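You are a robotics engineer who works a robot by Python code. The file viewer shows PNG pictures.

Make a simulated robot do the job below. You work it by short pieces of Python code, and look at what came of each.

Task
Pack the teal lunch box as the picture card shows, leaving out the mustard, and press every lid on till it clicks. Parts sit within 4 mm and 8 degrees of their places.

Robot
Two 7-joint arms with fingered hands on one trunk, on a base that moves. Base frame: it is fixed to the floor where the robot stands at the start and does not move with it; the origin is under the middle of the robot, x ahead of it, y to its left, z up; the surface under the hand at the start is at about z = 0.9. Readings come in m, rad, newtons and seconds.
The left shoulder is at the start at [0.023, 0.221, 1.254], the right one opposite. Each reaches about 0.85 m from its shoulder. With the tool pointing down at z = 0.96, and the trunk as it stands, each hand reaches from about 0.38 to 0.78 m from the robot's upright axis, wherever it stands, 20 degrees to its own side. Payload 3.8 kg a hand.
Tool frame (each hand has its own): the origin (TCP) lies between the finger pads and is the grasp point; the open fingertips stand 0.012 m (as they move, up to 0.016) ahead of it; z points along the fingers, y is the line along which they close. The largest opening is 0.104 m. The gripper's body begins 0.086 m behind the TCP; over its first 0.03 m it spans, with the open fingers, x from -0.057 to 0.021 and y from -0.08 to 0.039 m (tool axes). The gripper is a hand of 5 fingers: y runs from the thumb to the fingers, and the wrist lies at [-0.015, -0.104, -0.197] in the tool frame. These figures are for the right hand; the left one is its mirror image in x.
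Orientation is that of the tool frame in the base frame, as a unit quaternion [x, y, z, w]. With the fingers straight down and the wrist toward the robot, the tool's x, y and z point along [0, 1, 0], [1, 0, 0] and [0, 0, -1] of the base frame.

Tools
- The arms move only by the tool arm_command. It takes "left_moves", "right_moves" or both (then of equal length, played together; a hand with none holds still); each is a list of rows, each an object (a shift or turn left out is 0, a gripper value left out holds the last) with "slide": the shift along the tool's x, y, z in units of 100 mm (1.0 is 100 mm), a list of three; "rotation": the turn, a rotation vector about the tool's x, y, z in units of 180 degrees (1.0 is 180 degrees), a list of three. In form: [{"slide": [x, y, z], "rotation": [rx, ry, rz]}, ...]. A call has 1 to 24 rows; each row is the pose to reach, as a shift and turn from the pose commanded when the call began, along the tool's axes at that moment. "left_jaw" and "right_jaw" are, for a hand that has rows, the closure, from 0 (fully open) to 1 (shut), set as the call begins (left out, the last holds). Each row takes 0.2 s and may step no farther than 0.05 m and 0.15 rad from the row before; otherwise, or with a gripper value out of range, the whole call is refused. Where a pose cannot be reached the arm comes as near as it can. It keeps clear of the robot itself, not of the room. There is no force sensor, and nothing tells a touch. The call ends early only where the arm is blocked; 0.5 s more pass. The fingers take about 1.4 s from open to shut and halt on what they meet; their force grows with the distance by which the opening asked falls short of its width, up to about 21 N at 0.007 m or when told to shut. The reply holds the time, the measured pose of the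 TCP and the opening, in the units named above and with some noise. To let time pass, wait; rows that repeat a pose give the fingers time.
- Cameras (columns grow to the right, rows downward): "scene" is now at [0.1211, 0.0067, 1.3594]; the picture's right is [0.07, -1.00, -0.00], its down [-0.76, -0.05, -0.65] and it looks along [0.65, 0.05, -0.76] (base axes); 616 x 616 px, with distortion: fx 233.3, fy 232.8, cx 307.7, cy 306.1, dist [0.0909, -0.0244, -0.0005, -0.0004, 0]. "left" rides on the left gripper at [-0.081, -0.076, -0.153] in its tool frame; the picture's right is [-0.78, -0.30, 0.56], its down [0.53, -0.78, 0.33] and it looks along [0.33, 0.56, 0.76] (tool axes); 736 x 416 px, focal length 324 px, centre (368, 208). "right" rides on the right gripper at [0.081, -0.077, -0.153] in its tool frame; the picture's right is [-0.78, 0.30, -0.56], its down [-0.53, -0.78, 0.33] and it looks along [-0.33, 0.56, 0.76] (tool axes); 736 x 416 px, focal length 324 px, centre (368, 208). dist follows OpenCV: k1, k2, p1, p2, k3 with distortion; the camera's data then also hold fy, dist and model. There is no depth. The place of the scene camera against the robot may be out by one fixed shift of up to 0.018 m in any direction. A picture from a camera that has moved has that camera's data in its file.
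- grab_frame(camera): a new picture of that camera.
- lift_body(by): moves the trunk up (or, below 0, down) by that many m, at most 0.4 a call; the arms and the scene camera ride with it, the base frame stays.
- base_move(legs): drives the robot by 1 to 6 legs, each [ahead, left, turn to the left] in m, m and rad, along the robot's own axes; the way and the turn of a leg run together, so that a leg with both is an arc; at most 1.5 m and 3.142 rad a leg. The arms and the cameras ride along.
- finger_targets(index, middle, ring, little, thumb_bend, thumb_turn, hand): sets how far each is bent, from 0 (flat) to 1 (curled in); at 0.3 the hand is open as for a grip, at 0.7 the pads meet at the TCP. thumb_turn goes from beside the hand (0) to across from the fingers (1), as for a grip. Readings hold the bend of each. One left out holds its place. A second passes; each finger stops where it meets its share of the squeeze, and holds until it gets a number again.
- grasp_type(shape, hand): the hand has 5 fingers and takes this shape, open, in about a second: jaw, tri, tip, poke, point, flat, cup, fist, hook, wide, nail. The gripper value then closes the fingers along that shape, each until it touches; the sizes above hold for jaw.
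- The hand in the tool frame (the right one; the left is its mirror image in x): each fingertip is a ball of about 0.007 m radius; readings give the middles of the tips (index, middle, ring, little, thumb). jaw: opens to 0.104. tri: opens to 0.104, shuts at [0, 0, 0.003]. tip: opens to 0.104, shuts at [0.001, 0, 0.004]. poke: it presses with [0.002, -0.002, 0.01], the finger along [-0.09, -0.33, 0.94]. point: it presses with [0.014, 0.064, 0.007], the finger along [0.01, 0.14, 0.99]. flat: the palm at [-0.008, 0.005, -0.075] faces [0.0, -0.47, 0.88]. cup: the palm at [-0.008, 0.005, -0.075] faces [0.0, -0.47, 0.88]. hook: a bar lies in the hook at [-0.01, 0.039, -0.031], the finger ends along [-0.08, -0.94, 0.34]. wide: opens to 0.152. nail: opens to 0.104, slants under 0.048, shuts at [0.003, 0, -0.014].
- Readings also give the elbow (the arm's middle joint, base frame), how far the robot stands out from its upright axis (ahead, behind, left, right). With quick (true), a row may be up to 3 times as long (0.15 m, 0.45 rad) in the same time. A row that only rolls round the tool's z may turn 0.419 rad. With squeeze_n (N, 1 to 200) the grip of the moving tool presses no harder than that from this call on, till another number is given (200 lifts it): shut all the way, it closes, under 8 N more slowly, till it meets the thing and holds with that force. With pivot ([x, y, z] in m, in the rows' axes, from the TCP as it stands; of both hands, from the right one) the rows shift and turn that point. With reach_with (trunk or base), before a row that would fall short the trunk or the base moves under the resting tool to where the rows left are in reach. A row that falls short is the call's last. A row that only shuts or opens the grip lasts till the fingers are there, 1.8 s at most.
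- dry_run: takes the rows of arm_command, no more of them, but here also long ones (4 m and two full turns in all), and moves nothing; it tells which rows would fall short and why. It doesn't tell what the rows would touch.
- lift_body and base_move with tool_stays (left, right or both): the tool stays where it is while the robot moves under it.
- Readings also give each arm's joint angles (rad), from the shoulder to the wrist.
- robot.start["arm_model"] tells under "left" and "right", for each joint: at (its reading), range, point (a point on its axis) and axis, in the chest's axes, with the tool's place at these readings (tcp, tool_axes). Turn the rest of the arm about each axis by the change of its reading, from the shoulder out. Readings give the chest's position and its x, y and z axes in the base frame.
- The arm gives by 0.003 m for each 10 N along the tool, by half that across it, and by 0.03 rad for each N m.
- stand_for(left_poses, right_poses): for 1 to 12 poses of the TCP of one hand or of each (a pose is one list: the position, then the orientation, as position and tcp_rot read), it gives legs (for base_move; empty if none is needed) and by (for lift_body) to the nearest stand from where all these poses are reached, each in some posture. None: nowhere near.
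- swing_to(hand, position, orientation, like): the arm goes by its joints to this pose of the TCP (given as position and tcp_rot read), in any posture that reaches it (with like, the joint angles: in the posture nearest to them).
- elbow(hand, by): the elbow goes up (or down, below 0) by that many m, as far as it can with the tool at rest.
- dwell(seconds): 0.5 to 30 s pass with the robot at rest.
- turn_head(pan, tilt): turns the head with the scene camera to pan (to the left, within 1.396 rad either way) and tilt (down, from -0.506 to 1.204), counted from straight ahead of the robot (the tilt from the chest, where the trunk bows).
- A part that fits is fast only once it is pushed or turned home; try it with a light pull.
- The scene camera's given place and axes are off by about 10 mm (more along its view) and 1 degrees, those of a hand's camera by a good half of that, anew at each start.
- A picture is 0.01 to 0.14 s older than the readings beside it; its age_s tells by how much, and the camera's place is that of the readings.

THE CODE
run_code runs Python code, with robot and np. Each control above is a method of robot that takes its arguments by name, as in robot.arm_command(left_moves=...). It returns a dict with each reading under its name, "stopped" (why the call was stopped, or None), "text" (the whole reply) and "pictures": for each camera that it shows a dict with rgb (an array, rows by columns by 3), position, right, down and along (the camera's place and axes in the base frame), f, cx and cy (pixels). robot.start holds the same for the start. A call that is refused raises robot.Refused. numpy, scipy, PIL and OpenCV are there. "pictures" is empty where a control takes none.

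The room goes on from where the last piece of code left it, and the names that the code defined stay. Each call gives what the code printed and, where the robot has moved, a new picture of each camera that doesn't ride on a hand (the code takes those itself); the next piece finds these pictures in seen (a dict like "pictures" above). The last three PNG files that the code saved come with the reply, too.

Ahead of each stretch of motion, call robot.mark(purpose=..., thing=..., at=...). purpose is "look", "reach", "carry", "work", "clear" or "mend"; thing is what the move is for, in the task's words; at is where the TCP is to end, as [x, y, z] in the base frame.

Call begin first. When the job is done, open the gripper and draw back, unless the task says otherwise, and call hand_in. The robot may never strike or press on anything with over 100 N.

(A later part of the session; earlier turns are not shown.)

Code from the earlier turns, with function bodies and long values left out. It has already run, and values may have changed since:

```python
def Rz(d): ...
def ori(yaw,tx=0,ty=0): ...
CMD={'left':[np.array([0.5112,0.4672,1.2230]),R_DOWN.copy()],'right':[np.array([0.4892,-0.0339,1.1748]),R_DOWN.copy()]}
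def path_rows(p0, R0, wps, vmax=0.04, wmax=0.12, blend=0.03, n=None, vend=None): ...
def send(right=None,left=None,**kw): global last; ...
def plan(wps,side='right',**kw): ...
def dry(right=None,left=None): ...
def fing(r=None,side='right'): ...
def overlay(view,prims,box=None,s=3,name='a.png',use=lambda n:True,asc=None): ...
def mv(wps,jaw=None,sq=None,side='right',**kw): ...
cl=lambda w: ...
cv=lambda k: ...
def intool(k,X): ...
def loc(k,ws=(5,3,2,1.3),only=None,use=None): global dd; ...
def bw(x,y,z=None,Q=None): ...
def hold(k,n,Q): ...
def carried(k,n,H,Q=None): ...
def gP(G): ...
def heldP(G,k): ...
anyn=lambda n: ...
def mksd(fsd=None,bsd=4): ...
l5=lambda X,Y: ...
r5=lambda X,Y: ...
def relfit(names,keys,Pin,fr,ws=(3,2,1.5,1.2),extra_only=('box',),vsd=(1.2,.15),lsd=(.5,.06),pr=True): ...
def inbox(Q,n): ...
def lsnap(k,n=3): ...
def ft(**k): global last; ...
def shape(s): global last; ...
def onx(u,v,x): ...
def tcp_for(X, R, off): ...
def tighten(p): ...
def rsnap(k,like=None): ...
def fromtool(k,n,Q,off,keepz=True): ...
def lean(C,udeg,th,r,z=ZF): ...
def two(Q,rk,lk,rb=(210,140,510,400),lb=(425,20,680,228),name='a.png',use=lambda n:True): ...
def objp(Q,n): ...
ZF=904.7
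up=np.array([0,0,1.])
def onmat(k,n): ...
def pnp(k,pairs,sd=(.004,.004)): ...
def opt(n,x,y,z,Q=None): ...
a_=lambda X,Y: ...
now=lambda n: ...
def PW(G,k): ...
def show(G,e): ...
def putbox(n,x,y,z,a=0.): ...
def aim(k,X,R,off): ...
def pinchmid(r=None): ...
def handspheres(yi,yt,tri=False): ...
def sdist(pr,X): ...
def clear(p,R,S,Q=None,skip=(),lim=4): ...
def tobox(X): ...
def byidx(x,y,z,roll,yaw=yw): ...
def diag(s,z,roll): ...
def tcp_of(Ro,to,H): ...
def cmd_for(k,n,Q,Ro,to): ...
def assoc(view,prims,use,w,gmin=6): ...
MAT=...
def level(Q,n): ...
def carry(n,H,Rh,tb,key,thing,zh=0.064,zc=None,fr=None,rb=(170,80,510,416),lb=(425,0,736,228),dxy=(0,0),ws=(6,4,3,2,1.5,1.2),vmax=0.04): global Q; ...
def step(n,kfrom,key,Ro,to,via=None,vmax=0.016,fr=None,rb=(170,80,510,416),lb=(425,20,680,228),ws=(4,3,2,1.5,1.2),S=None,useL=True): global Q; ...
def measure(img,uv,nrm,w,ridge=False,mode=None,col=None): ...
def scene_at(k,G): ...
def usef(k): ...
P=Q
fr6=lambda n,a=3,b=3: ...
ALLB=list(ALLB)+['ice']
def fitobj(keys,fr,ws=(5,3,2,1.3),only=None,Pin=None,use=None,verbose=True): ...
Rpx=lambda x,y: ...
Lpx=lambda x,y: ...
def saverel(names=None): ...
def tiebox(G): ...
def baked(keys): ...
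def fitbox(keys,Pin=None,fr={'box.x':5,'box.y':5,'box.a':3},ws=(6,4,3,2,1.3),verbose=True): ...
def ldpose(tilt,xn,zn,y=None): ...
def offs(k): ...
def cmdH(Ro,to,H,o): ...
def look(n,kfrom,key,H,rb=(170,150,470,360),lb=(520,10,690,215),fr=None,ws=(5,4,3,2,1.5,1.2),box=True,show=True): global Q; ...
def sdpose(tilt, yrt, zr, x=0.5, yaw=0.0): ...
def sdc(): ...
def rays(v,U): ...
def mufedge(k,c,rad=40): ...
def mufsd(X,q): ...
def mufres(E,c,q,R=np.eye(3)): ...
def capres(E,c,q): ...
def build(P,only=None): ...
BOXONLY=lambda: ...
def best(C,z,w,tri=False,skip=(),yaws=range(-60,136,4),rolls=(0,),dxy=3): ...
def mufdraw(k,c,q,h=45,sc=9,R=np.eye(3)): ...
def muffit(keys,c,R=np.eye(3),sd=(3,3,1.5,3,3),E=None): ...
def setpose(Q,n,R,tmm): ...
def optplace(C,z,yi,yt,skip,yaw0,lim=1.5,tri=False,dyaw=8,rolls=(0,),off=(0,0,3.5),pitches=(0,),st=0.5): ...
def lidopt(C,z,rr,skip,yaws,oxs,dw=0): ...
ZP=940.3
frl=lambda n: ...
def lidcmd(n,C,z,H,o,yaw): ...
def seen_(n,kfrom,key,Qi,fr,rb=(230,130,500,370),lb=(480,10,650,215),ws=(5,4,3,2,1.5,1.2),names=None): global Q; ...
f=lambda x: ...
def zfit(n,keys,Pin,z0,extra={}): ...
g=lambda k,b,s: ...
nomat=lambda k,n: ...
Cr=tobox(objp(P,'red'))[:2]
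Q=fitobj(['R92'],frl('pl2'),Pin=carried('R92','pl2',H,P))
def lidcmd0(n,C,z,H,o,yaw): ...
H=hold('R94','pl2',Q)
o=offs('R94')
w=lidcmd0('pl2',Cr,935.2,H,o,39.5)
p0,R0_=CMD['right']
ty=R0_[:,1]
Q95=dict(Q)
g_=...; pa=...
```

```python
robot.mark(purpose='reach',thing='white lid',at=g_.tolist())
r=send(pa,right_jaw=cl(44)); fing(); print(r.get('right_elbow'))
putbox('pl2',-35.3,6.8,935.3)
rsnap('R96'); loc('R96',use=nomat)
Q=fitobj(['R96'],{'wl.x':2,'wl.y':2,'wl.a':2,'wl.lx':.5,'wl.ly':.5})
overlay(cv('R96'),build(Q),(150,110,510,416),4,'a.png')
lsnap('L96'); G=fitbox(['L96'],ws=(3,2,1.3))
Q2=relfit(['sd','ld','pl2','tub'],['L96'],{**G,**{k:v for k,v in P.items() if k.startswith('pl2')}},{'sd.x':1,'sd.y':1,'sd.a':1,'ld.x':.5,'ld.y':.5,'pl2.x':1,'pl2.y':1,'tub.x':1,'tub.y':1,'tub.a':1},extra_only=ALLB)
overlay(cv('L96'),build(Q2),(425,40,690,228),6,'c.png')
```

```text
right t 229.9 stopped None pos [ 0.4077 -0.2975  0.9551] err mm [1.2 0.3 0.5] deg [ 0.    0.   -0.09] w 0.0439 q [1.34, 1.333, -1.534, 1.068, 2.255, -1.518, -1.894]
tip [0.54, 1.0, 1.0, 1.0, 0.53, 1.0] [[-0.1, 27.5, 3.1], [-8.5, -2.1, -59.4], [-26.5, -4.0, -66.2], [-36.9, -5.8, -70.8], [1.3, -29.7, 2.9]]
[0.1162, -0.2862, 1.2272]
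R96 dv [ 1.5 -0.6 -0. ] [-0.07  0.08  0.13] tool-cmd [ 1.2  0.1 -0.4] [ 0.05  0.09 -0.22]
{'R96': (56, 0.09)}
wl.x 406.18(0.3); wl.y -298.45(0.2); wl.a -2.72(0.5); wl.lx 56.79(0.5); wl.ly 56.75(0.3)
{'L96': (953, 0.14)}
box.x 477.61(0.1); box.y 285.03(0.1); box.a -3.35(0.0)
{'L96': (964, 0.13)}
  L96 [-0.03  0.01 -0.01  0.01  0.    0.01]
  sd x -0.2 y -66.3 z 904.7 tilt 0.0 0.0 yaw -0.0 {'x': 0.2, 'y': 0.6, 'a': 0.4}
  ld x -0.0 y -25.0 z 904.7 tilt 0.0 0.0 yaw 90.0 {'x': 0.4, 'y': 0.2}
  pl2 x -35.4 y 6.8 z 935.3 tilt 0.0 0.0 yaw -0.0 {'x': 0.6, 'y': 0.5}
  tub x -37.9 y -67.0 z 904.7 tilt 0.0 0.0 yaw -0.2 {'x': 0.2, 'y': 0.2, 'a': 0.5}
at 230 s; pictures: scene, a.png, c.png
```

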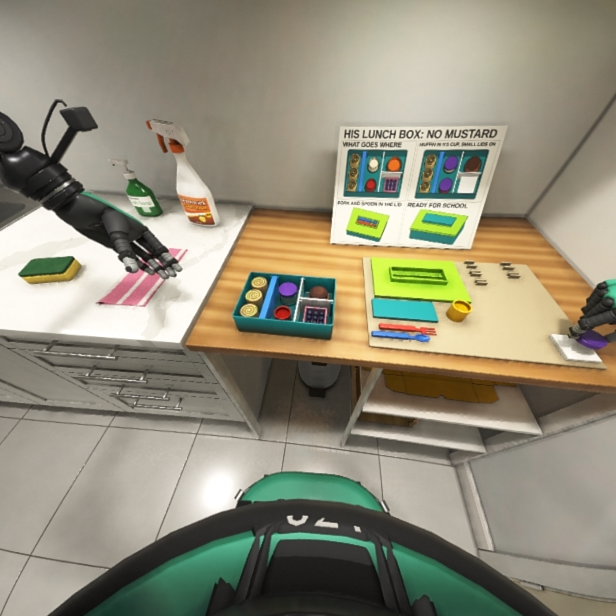

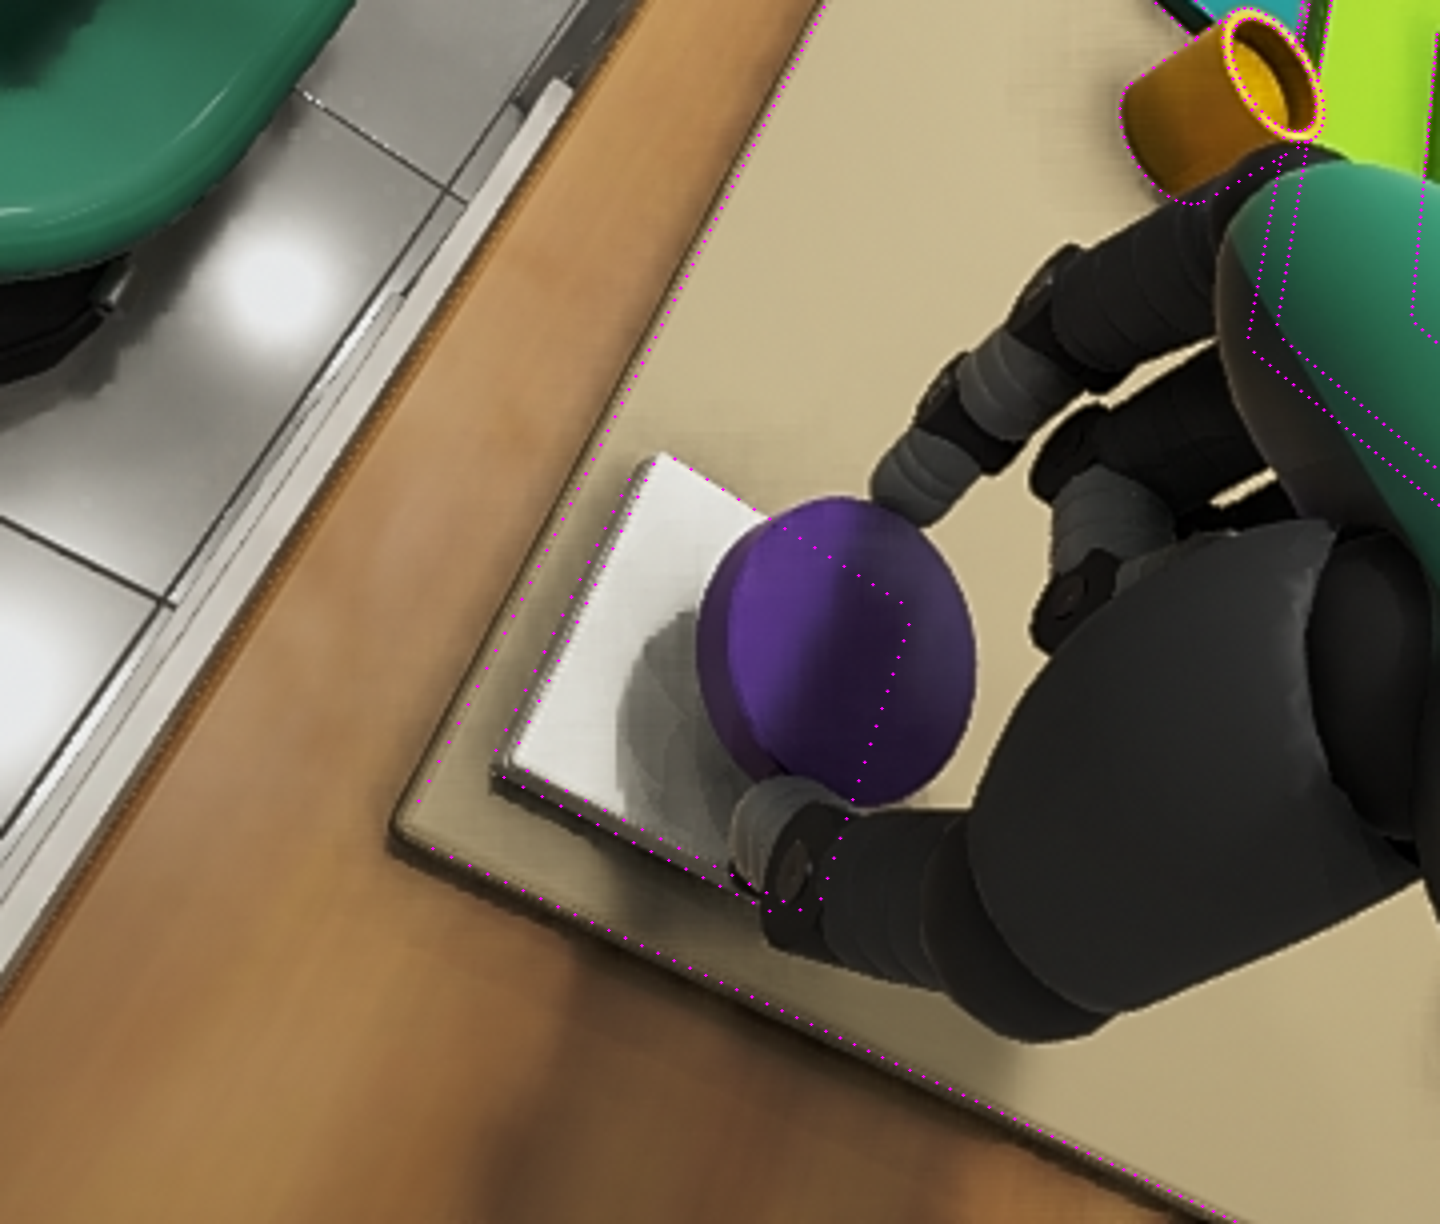

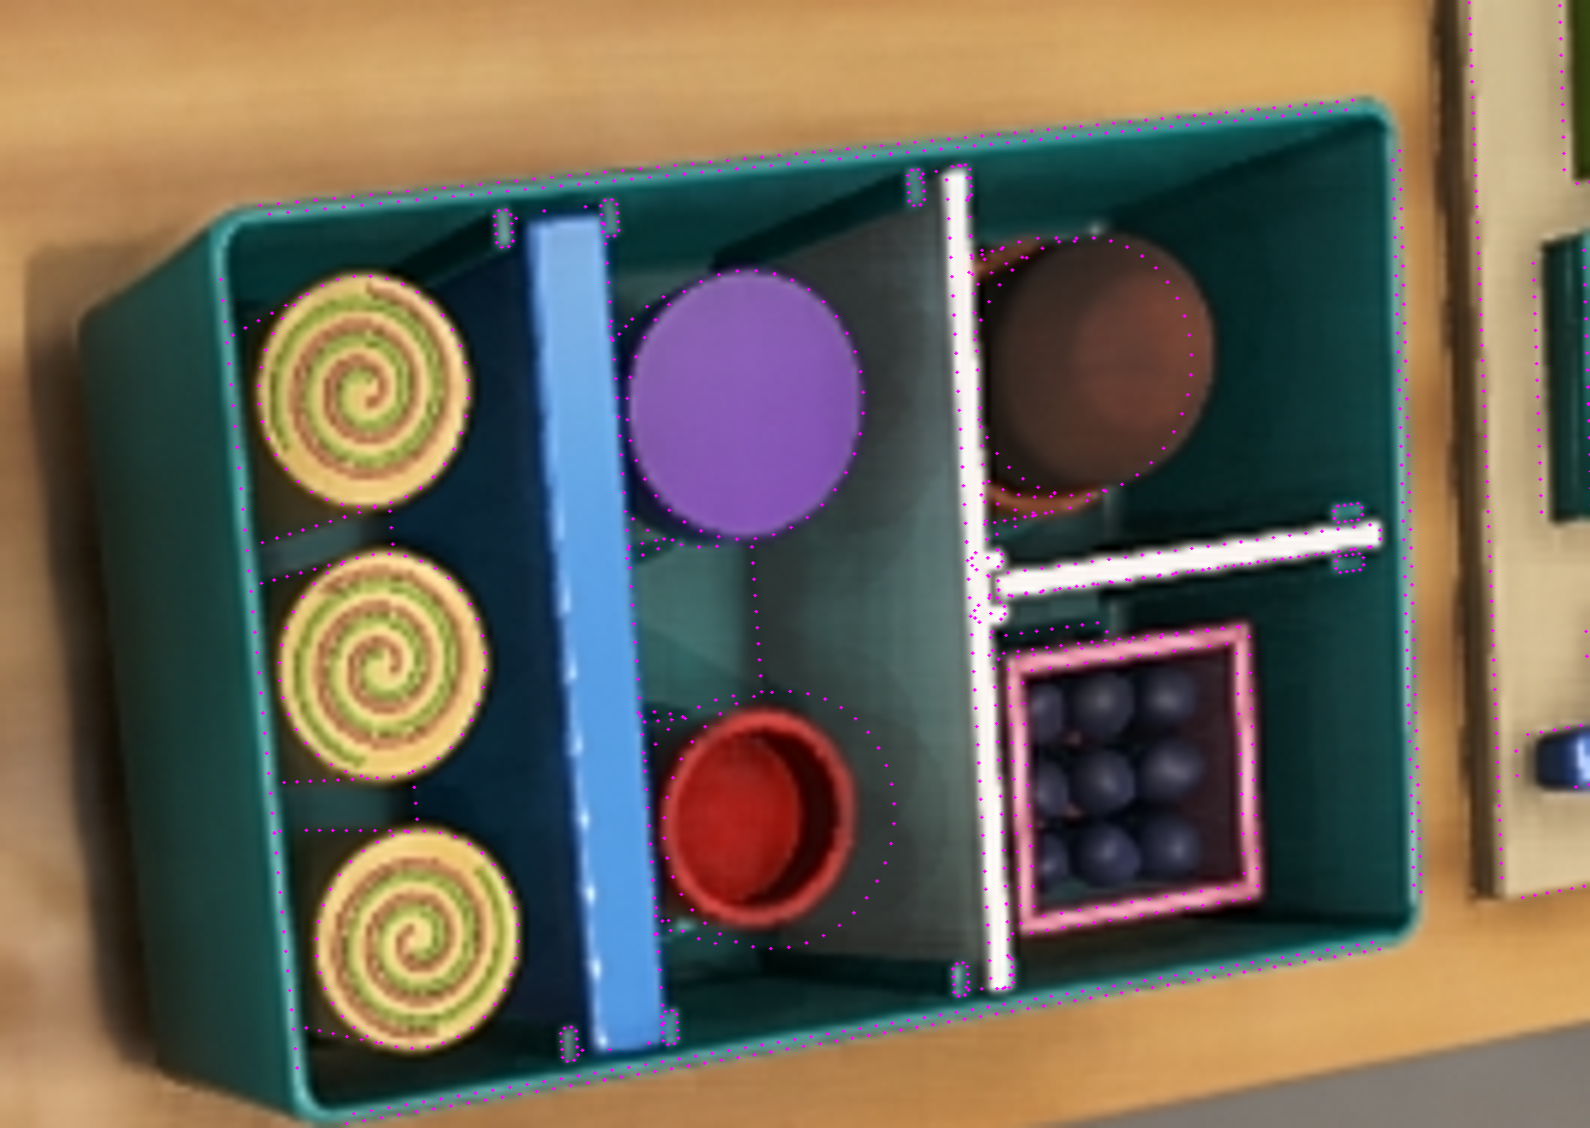

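```python
for k in ('wl.x','wl.y','wl.a'): P[k]=Q[k]
P.update({k:v for k,v in G.items() if not k.startswith('pl2')})
Q3=relfit(['red'],['L96'],{k:v for k,v in {**P,'pl2.z':1500.}.items()},{'red.x':1,'red.y':1},extra_only=ALLB)
P['red.x'],P['red.y']=Q3['red.x'],Q3['red.y']
for n in ('sd','ld','tub'):
    for a in 'xya': P[n+'.'+a]=Q2[n+'.'+a]
saverel(); Cr=tobox(objp(P,'red'))[:2]
H=hold('R95','pl2',Q95)
Q=fitobj(['R96'],frl('pl2'),Pin=carried('R96','pl2',H,P)); H=hold('R96','pl2',Q); print(H[1]*1000)
Rh=ori(P['box.a']+40); tb=bw(Cr[0],Cr[1],ZP)-np.array([.0006,.0008,0])
p0,R0_=CMD['right']; tg=tb-Rh@H[1]; hov=tg+up*0.018
pa=[(p0+up*0.001,R0_)]+path_rows(p0+up*0.001,R0_,[(p0+up*0.04+np.array([0,0.03,0]),R0_),(np.r_[hov[0],hov[1]-0.02,0.995],Rh),(hov,Rh)],blend=[0.02,0.018])
t=dry(pa+[(tg,Rh)]).split('\n')[0]; print(len(pa),t)
if t.startswith('every'):
    robot.mark(purpose='mend',thing='purple lid',at=tg.tolist())
    send(pa,right_jaw=1.0,squeeze_n=8); fing()
    look('pl2','93','97',H,rb=(230,130,500,370),lb=(480,40,650,245),fr=frl('pl2'))
```

```text
{'L96': (1018, 0.14)}
  L96 [-0.03  0.01 -0.02  0.01  0.    0.  ]
  red x -35.0 y 7.4 z 904.7 tilt 0.0 0.0 yaw -0.0 {'x': 0.2, 'y': 0.3}
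{'R96': (38, 0.26)}
pl2.x 407.64(0.5); pl2.y -298.56(0.5); pl2.z 941.86(0.8); pl2.rx 2.01(1.6); pl2.ry 1.76(1.1)
[-0.0787 -0.8734 12.3546]
19 every row is in reach
right t 234.1 stopped None pos [0.443  0.2927 0.9709] err mm [-0.2 -1.6  0.2] deg [-0.26  0.    0.02] w 0.0403 q [1.494, 0.405, -1.677, 1.845, 0.885, -1.044, 0.991]
tip [0.55, 1.0, 1.0, 1.0, 0.54, 1.0] [[0.0, 25.9, 3.6], [-8.4, -2.7, -57.4], [-25.1, -5.1, -64.0], [-36.9, -5.4, -70.0], [0.9, -27.4, 3.0]]
box moved [0.02 0.02 0.01]
{'R97': (522, 0.18), 'L97': (683, 0.13)}
  R97 [-0.04  0.43  1.1  -0.08 -0.02 -0.18]  L97 [-0.01 -0.12 -0.15  0.    0.   -0.  ]
  pl2 x -35.5 y 7.3 z 957.7 tilt 2.4 1.2 yaw 1.4 {'x': 0.4, 'y': 0.4, 'z': 0.5, 'rx': 1.1, 'ry': 1.2}
hold [-0.0787 -0.8734 12.3546] [ 0.0573 -0.1754 13.1081] tool-cmd [-0.4  0.2  0.2]
at 234 s; pictures: scene, a.png
```

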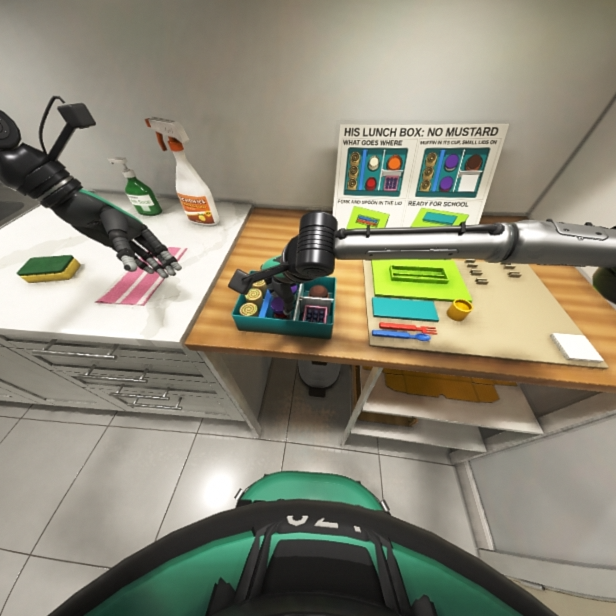

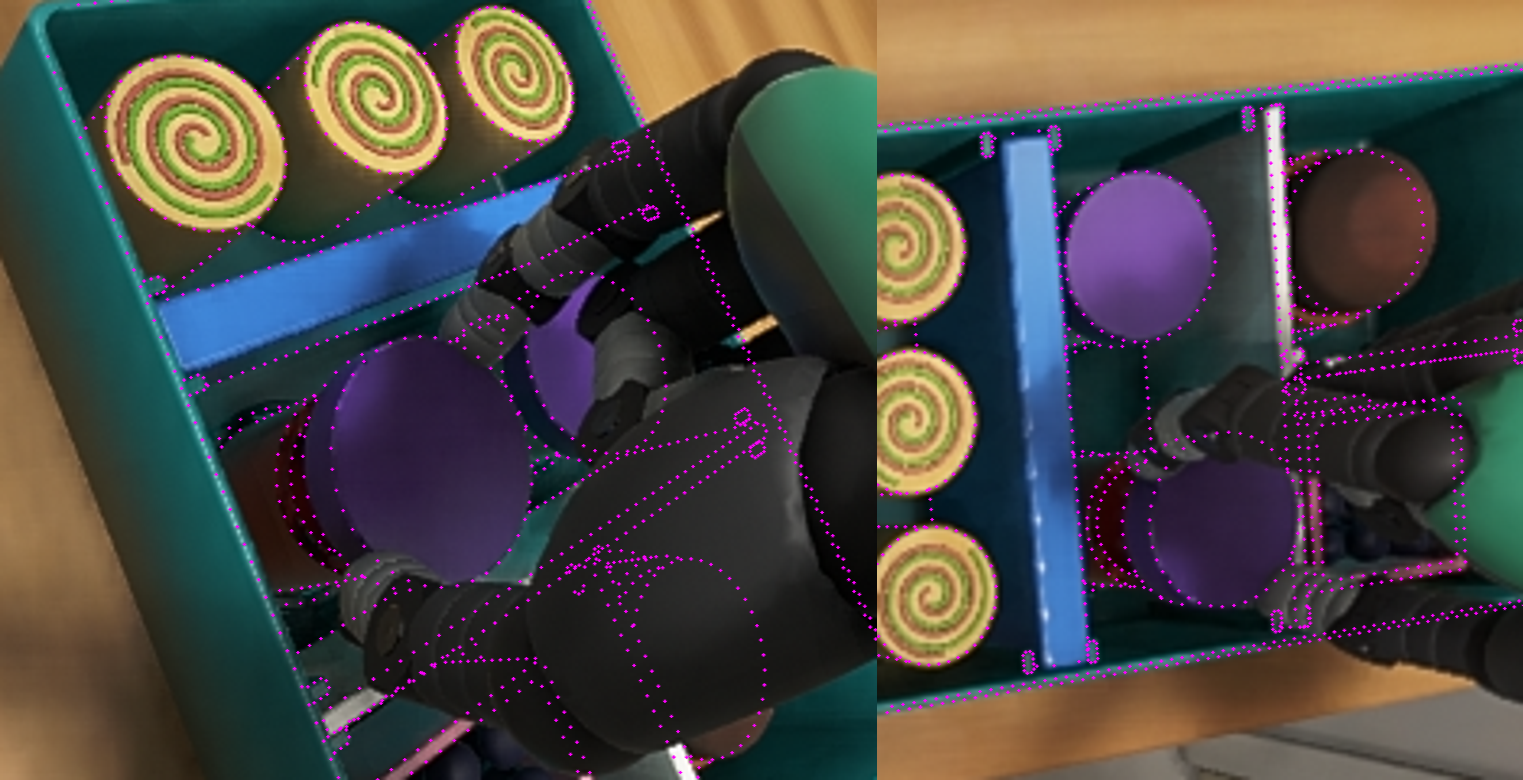

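```python
H=hold('R97','pl2',Q); o=offs('R97')
w=lidcmd('pl2',Cr,942.5,H,o,40)
mv([w],vmax=0.009); fing()
look('pl2','97','98',H,rb=(230,130,500,370),lb=(480,40,650,245),fr=frl('pl2'))
d=tobox(objp(Q,'pl2')); print(d,Cr)
if np.hypot(*(d[:2]-Cr))<1.2 and d[2]>940.8:
    H=hold('R98','pl2',Q); o=offs('R98'); p0,R0_=CMD['right']
    dv=bw(Cr[0],Cr[1],935.3)-objp(Q,'pl2'); print(dv*1000)
    send([(p0+np.r_[dv[:2],-.001],R0_),(p0+dv+up*.0025,R0_),(p0+dv,R0_)]); fing()
    look('pl2','98','99',H,rb=(230,130,500,370),lb=(480,40,650,245),fr=frl('pl2'))
```

```text
right t 235.1 stopped None pos [0.4445 0.2941 0.9557] err mm [ 1.1 -0.8  0.3] deg [0.12 0.1  0.17] w 0.0403 q [1.48, 0.374, -1.703, 1.82, 0.843, -1.063, 0.998]
tip [0.55, 1.0, 1.0, 1.0, 0.54, 1.0] [[0.0, 25.9, 3.6], [-8.4, -2.7, -57.4], [-25.1, -5.1, -64.0], [-36.9, -5.4, -70.0], [0.9, -27.4, 3.0]]
box moved [0.03 0.06 0.  ]
{'R98': (450, 0.19), 'L98': (617, 0.12)}
  R98 [-0.21 -0.17  0.79 -0.07 -0.09 -0.22]  L98 [-0.03 -0.07 -0.06  0.    0.    0.  ]
  pl2 x -34.6 y 7.7 z 942.6 tilt 0.1 -0.0 yaw 1.4 {'x': 0.6, 'y': 0.5, 'z': 0.7, 'rx': 1.6, 'ry': 1.5}
hold [ 0.0573 -0.1754 13.1081] [ 0.188  -0.3466 12.794 ] tool-cmd [0.3 0.4 0. ]
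[-34.6   7.7 942.6] [-35.    7.4]
[-0.4052 -0.2817 -7.3472]
right t 236.0 stopped None pos [0.4426 0.2947 0.9488] err mm [-0.4  0.1  0.7] deg [0.02 0.15 0.17] w 0.0403 q [1.466, 0.37, -1.71, 1.815, 0.826, -1.056, 1.005]
tip [0.55, 1.0, 1.0, 1.0, 0.54, 1.0] [[0.0, 25.9, 3.6], [-8.4, -2.7, -57.4], [-25.1, -5.1, -64.0], [-36.9, -5.4, -70.0], [0.9, -27.4, 3.0]]
box moved [ 0.   -0.12  0.  ]
{'R99': (416, 0.22), 'L99': (604, 0.12)}
  R99 [-0.04  0.23  0.94 -0.06 -0.03 -0.17]  L99 [-0.01  0.03 -0.11  0.   -0.   -0.  ]
  pl2 x -35.7 y 7.9 z 935.8 tilt -0.2 1.1 yaw 1.5 {'x': 0.5, 'y': 0.5, 'z': 0.7, 'rx': 1.7, 'ry': 1.5}
hold [ 0.188  -0.3466 12.794 ] [ 0.1892 -0.3795 12.7412] tool-cmd [-0.4  1.   0.4]
at 236 s; pictures: scene, a.png
```

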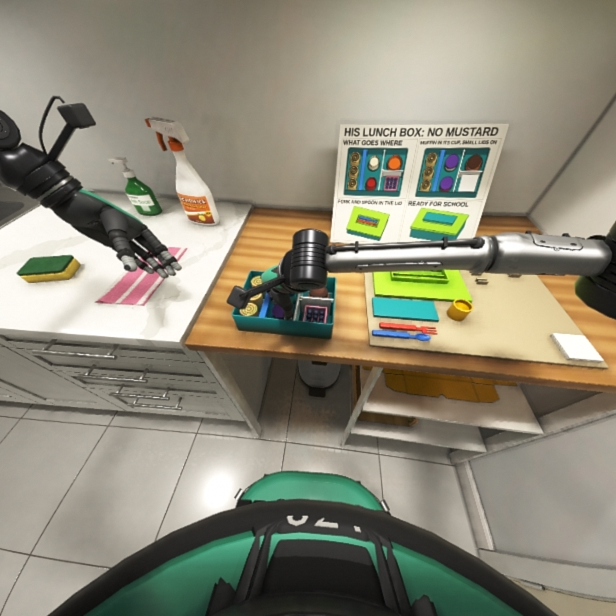

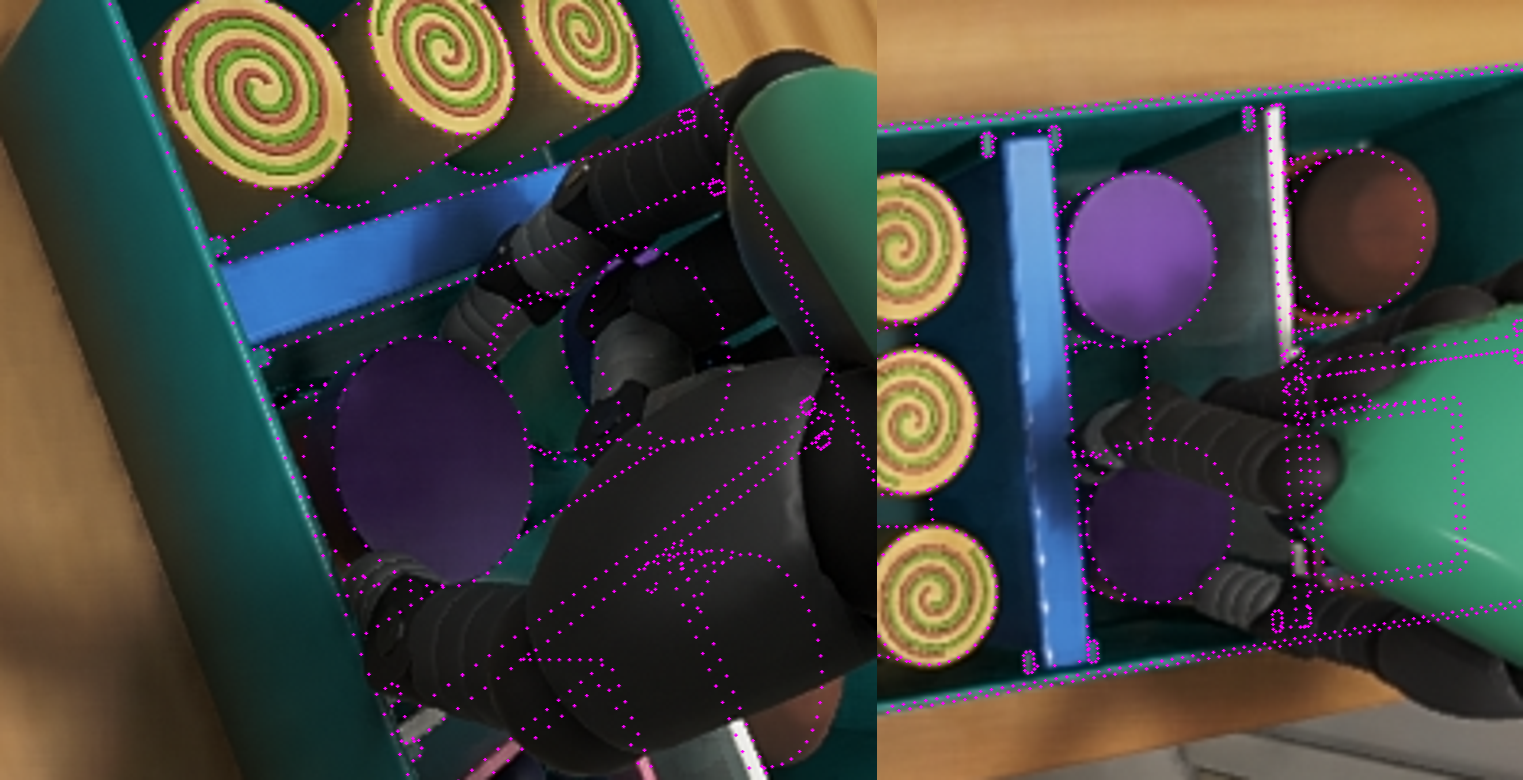

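```python
p0,R0_=CMD['right']; ty=R0_[:,1]
robot.mark(purpose='clear',thing='purple lid',at=(p0+up*0.02).tolist())
send([(p0+up*0.0005+ty*0.0004,R0_),(p0+up*0.002+ty*0.0005,R0_),(p0+up*0.009+ty*0.0005,R0_),(p0+up*0.02,R0_)],right_jaw=cl(47.5)); fing()
Qi=dict(Q); Qi['pl2.z']=935.3
seen_('pl2','99','100',Qi,{**frl('pl2'),'pl2.z':3},lb=(480,40,650,245))
```

```text
right t 237.9 stopped None pos [0.4431 0.2953 0.9685] err mm [0.1 0.7 0.4] deg [0.12 0.1  0.17] w 0.048 q [1.511, 0.377, -1.7, 1.834, 0.874, -1.073, 1.0]
tip [0.52, 0.96, 0.99, 0.99, 0.5, 1.0] [[0.2, 29.9, 4.3], [-7.5, -2.7, -52.0], [-25.1, -6.0, -61.2], [-37.5, -6.8, -65.9], [-0.1, -32.6, 3.6]]
box moved [ 0.1  -0.12  0.01]
{'R100': (492, 0.21), 'L100': (626, 0.11)}
  R100 [ 0.46 -0.14  1.56 -0.02 -0.01 -0.15]  L100 [-0.05  0.05 -0.08 -0.   -0.    0.  ]
  pl2 x -34.8 y 8.0 z 935.8 tilt 0.5 1.7 yaw 1.5 {'x': 0.5, 'y': 0.3, 'z': 0.7, 'rx': 1.4, 'ry': 1.0}
tool-cmd [0.1 0.6 0.2]
at 238 s; pictures: scene, a.png
```

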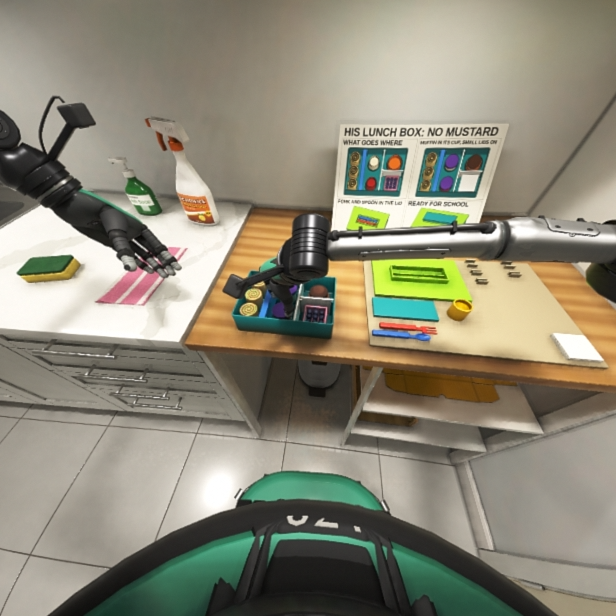

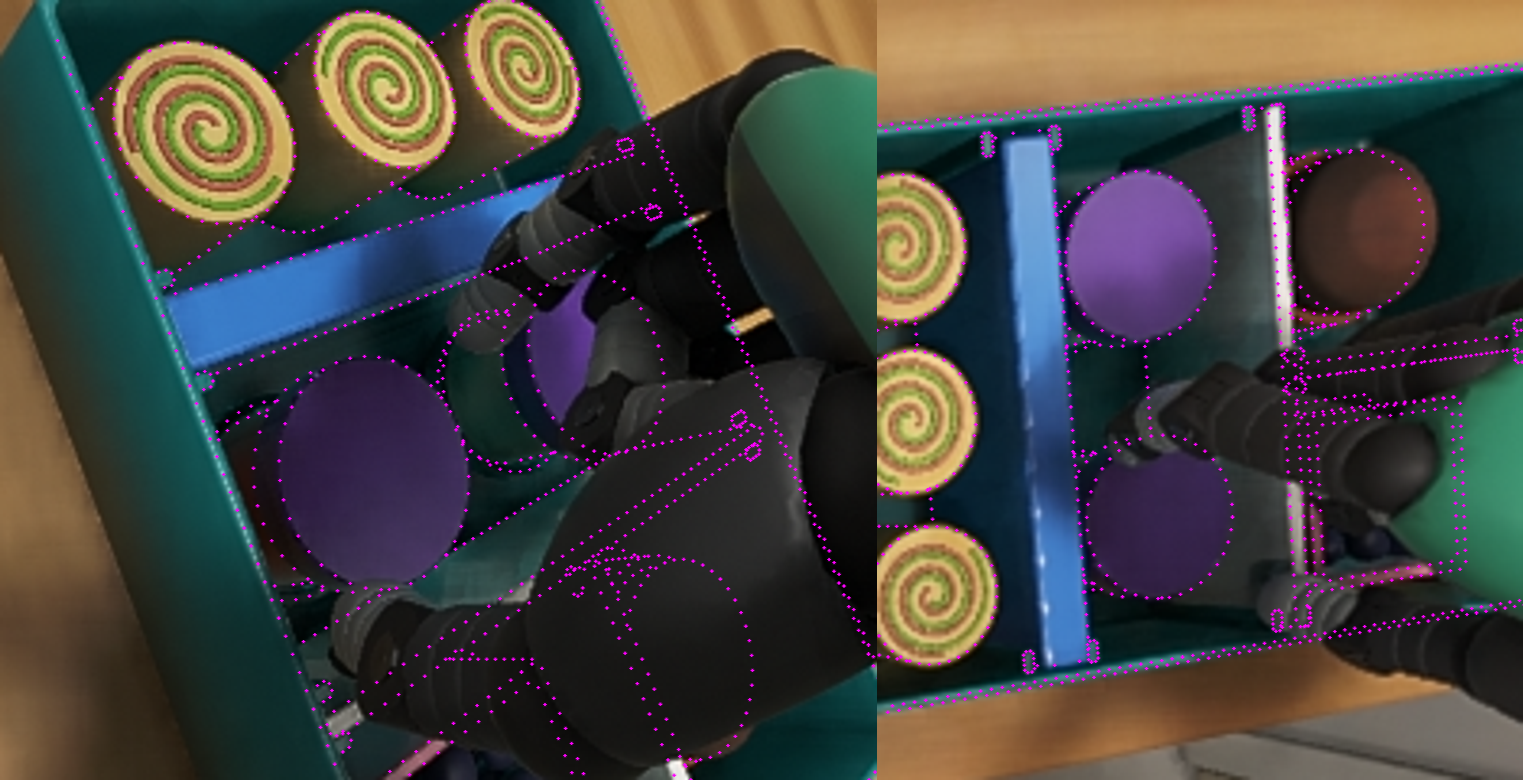

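```python
putbox('pl2',-34.9,7.9,935.6); putbox('red',-35.0,7.6,ZF); ALLB.append('pl2'); saverel(); Qpl2rest=dict(Q)
p0,R0_=CMD['right']
Rg=ori(P['wl.a']+90); X=opt('wl',0,0,0)*1000; g_=aim('R96',X,Rg,(0.2,-0.5,11.6)); hov=g_+up*0.036
pa=plan([(np.r_[p0[:2],0.998],R0_),(np.r_[hov[0],hov[1]+0.03,0.985],Rg),(hov,Rg)],blend=[0.02,0.025])
t=dry(pa+[(g_,Rg)]); print(len(pa),t.split('\n')[0],g_)
if t.startswith('every'):
    robot.mark(purpose='reach',thing='white lid',at=g_.tolist())
    send(pa); 
    rsnap('R101','R96'); loc('R101',use=nomat)
    Q=fitobj(['R101'],{'wl.x':2,'wl.y':2,'wl.a':2})
    if abs(Q['wl.x']-P['wl.x'])+abs(Q['wl.y']-P['wl.y'])<2:
        X=opt('wl',0,0,0,Q)*1000; Rg=ori(Q['wl.a']+90); g_=aim('R101',X,Rg,(0.2,-0.5,11.6)); print(g_)
        mv([(g_+up*0.012,Rg),(g_,Rg)],jaw=cl(66),vmax=0.013,blend=0.004); fing()
        rsnap('R102','R101'); loc('R102',use=nomat); print(intool('R102',X))
        overlay(cv('R102'),build(Q),(230,130,480,370),5,'a.png')
```

```text
18 every row is in reach [ 0.4055 -0.298   0.9191]
right t 242.1 stopped None pos [ 0.4057 -0.2974  0.9551] err mm [ 0.2  0.6 -0. ] deg [ 0.23 -0.12  0.02] w 0.0481 q [1.429, 1.344, -1.642, 1.082, 2.288, -1.508, -1.901]
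R101 dv [ 0.1 -1.2  0.6] [-0.05  0.04  0.16] tool-cmd [ 0.7  0.7 -0.7] [ 0.27  0.   -0.14]
{'R101': (71, 0.17)}
wl.x 406.47(0.1); wl.y -298.39(0.2); wl.a -2.66(0.4)
[ 0.406  -0.2986  0.9195]
right t 243.3 stopped None pos [ 0.4065 -0.2993  0.9187] err mm [ 0.5 -0.7 -0.8] deg [ 0.23 -0.12  0.14] w 0.0644 q [1.347, 1.297, -1.649, 1.016, 2.321, -1.457, -1.967]
tip [0.44, 0.93, 0.95, 0.96, 0.45, 1.0] [[-0.1, 40.6, 3.2], [-8.4, -4.3, -47.3], [-25.2, -7.0, -56.4], [-36.1, -7.7, -61.7], [-0.1, -42.3, 3.0]]
R102 dv [ 0.6 -0.5 -0.4] [-0.07  0.01  0.18] tool-cmd [ 0.9  0.1 -0.6] [0.21 0.06 0.03]
[ 0.3938  0.0563 11.7393]
at 243 s; pictures: scene, a.png
```

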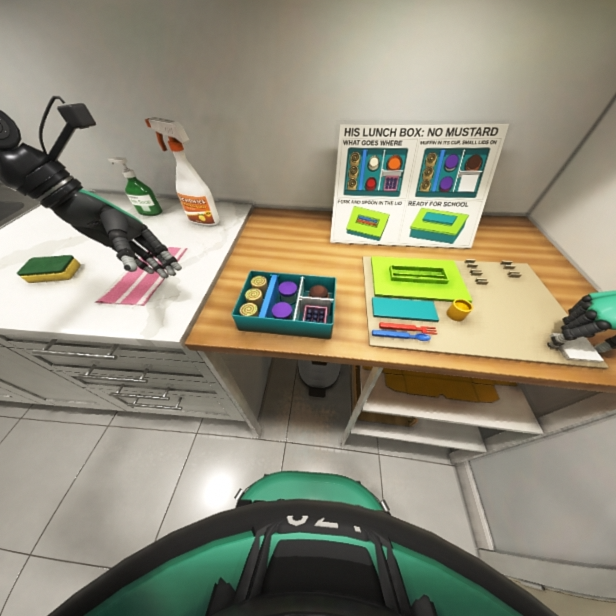

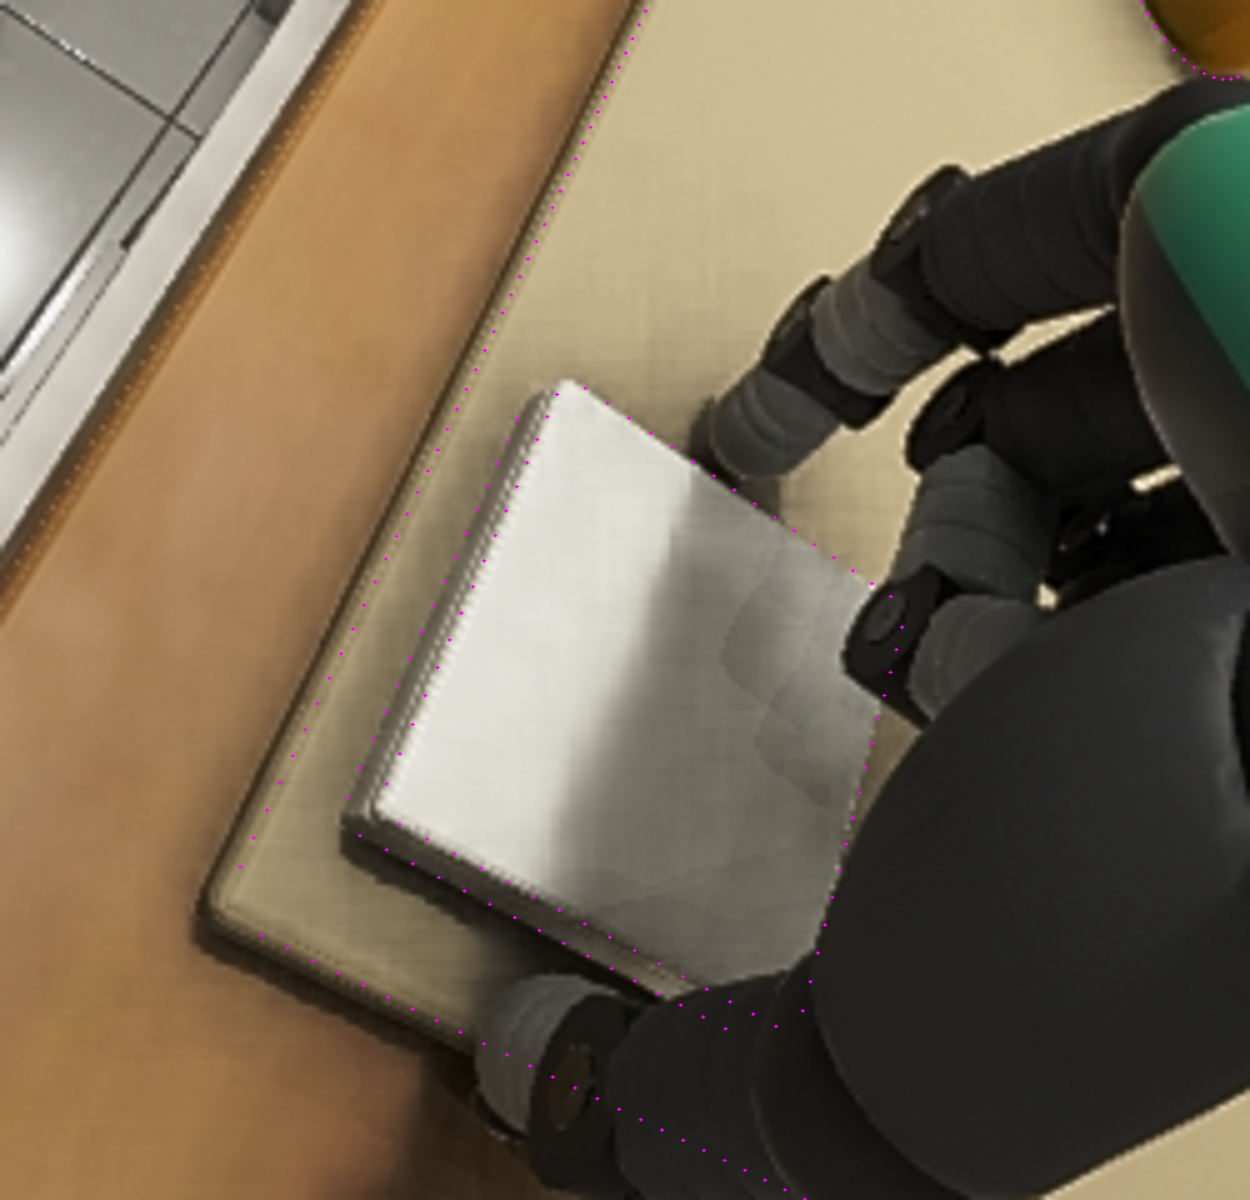

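```python
for k in ('wl.x','wl.y','wl.a'): P[k]=Q[k]
p0,R0_=CMD['right']
r=send([(p0+up*0.0008,R0_),(p0+up*0.0008,R0_)],right_jaw=1.0,squeeze_n=8); fing()
rsnap('R103','R102'); loc('R103',use=lambda k,n:nomat(k,n) and not n.startswith('wl'))
Q=fitobj(['R103'],fr6('wl',2,2),Pin={**P,'wl.rx':0,'wl.ry':0})
H=hold('R103','wl',Q); print(H[1]*1000)
overlay(cv('R103'),build(Q),(230,130,480,370),5,'a.png')
```

```text
right t 244.4 stopped None pos [ 0.4062 -0.2996  0.9206] err mm [ 0.2 -1.   0.3] deg [ 0.23 -0.12  0.14] w 0.052 q [1.347, 1.299, -1.648, 1.018, 2.32, -1.457, -1.967]
tip [0.5, 0.95, 0.97, 0.98, 0.5, 1.0] [[-0.3, 31.8, 3.7], [-7.2, -4.4, -50.1], [-24.8, -7.4, -58.3], [-36.0, -8.6, -65.1], [1.2, -35.4, 3.4]]
R103 dv [ 0.3 -0.  -0.2] [-0.02  0.07  0.15] tool-cmd [ 1.  -0.2 -0.5] [0.2  0.08 0.07]
{'R103': (48, 0.08)}
wl.x 406.42(0.4); wl.y -299.19(0.6); wl.z 906.83(1.1); wl.a -2.72(0.5); wl.rx -0.06(1.0); wl.ry -0.15(1.0)
[ 0.5656 -0.3954 12.9292]
at 244 s; pictures: scene, a.png
```

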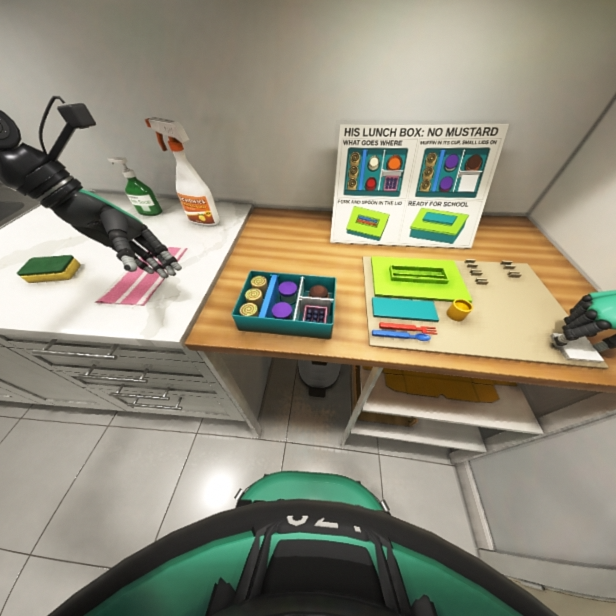

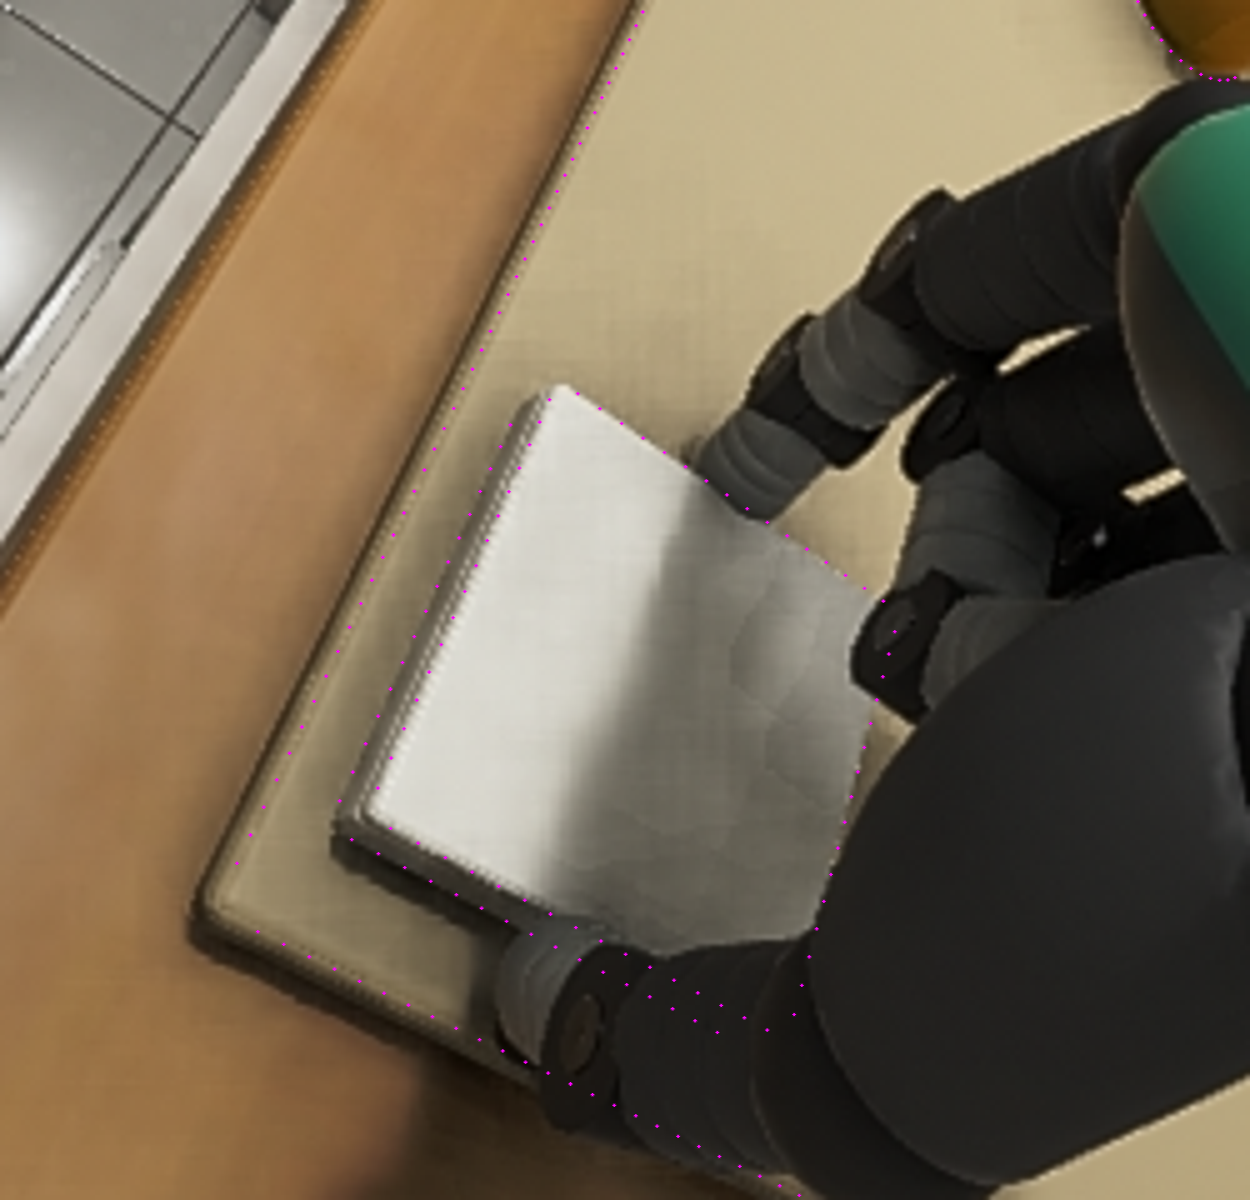

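```python
p0,R0_=CMD['right']; Ct=tobox(objp(P,'tub'))[:2]; print(Ct,P['tub.a']-P['box.a'])
robot.mark(purpose='carry',thing='white lid',at=(bw(Ct[0],Ct[1],968)).tolist())
r=send([(p0+up*0.001,R0_),(p0+up*0.004,R0_),(p0+up*0.012,R0_),(p0+up*0.02,R0_)]); fing()
rsnap('R104','R103'); loc('R104',use=lambda k,n:nomat(k,n) and not n.startswith('wl'))
Q=fitobj(['R104'],fr6('wl',2,2),Pin=carried('R104','wl',H,P))
H=hold('R104','wl',Q); print(H[1]*1000)
overlay(cv('R104'),build(Q),(230,130,480,370),4,'b.png')
if 0.048<r['right_grip_width']<0.055 and H[1][2]<0.0138 and abs(Q['wl.rx'])+abs(Q['wl.ry'])<4:
    Ro=Rz(P['tub.a']); Rh=Ro@H[0].T; tb=bw(Ct[0],Ct[1],964)-np.array([.0006,.001,0])
    p0,R0_=CMD['right']; hov=tb-Rh@H[1]
    pa=plan([(p0+up*0.05+np.array([0,0.02,0]),R0_),(np.r_[hov[0],hov[1]-0.02,0.992],Rh),(hov,Rh)],blend=[0.03,0.014])
    t=dry(pa+[(hov-up*.01,Rh)]).split('\n')[0]; print(len(pa),t)
    if t.startswith('every'):
        send(pa); fing(); MAT.discard('wl')
        look('wl','57','105',H,rb=(230,130,500,370),lb=(540,30,710,235),fr=fr6('wl',2,2))
```

```text
[-37.9 -67. ] -0.1724498116587596
right t 245.7 stopped None pos [ 0.4056 -0.2994  0.9409] err mm [-0.4 -0.8  0.6] deg [ 0.11 -0.12  0.26] w 0.0514 q [1.381, 1.326, -1.625, 1.056, 2.293, -1.489, -1.927]
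tip [0.5, 1.0, 1.0, 1.0, 0.5, 1.0] [[-0.3, 31.8, 3.7], [-8.1, -3.0, -59.3], [-25.3, -5.0, -65.9], [-37.1, -6.0, -69.9], [0.2, -34.5, 3.2]]
R104 dv [ 0.2 -0.4 -0.6] [-0.07  0.02  0.14] tool-cmd [ 0.5  0.  -0.9] [0.18 0.01 0.1 ]
{'R104': (54, 0.08)}
wl.x 406.00(0.4); wl.y -298.88(0.6); wl.z 926.34(1.0); wl.a -2.37(0.4); wl.rx -0.45(0.9); wl.ry -0.28(0.9)
[ 0.4599 -0.349  13.0517]
16 every row is in reach
right t 249.3 stopped None pos [0.4351 0.218  0.9775] err mm [-0.7 -1.5  0.4] deg [ 0.04 -0.06  0.39] w 0.0514 q [1.574, 0.646, -1.724, 1.747, 1.84, -0.812, -0.557]
tip [0.5, 1.0, 1.0, 1.0, 0.5, 1.0] [[-0.3, 31.8, 3.7], [-8.1, -3.0, -59.3], [-25.3, -5.0, -65.9], [-37.1, -4.9, -69.8], [0.2, -34.5, 3.2]]
box moved [0.09 0.01 0.02]
{'R105': (362, 0.16), 'L105': (839, 0.14)}
  R105 [ 0.9  -0.12 -0.09 -0.08 -0.05  0.04]  L105 [-0.07  0.01 -0.01  0.    0.    0.01]
  wl x -38.7 y -67.7 z 964.1 tilt -0.3 -0.2 yaw -0.0 {'x': 0.2, 'y': 0.4, 'z': 0.7, 'a': 0.5, 'rx': 1.0, 'ry': 1.1}
hold [ 0.4599 -0.349  13.0517] [ 0.3234 -0.6932 12.8244] tool-cmd [-0.4  0.7 -0.1]
at 249 s; pictures: scene, b.png, a.png
```

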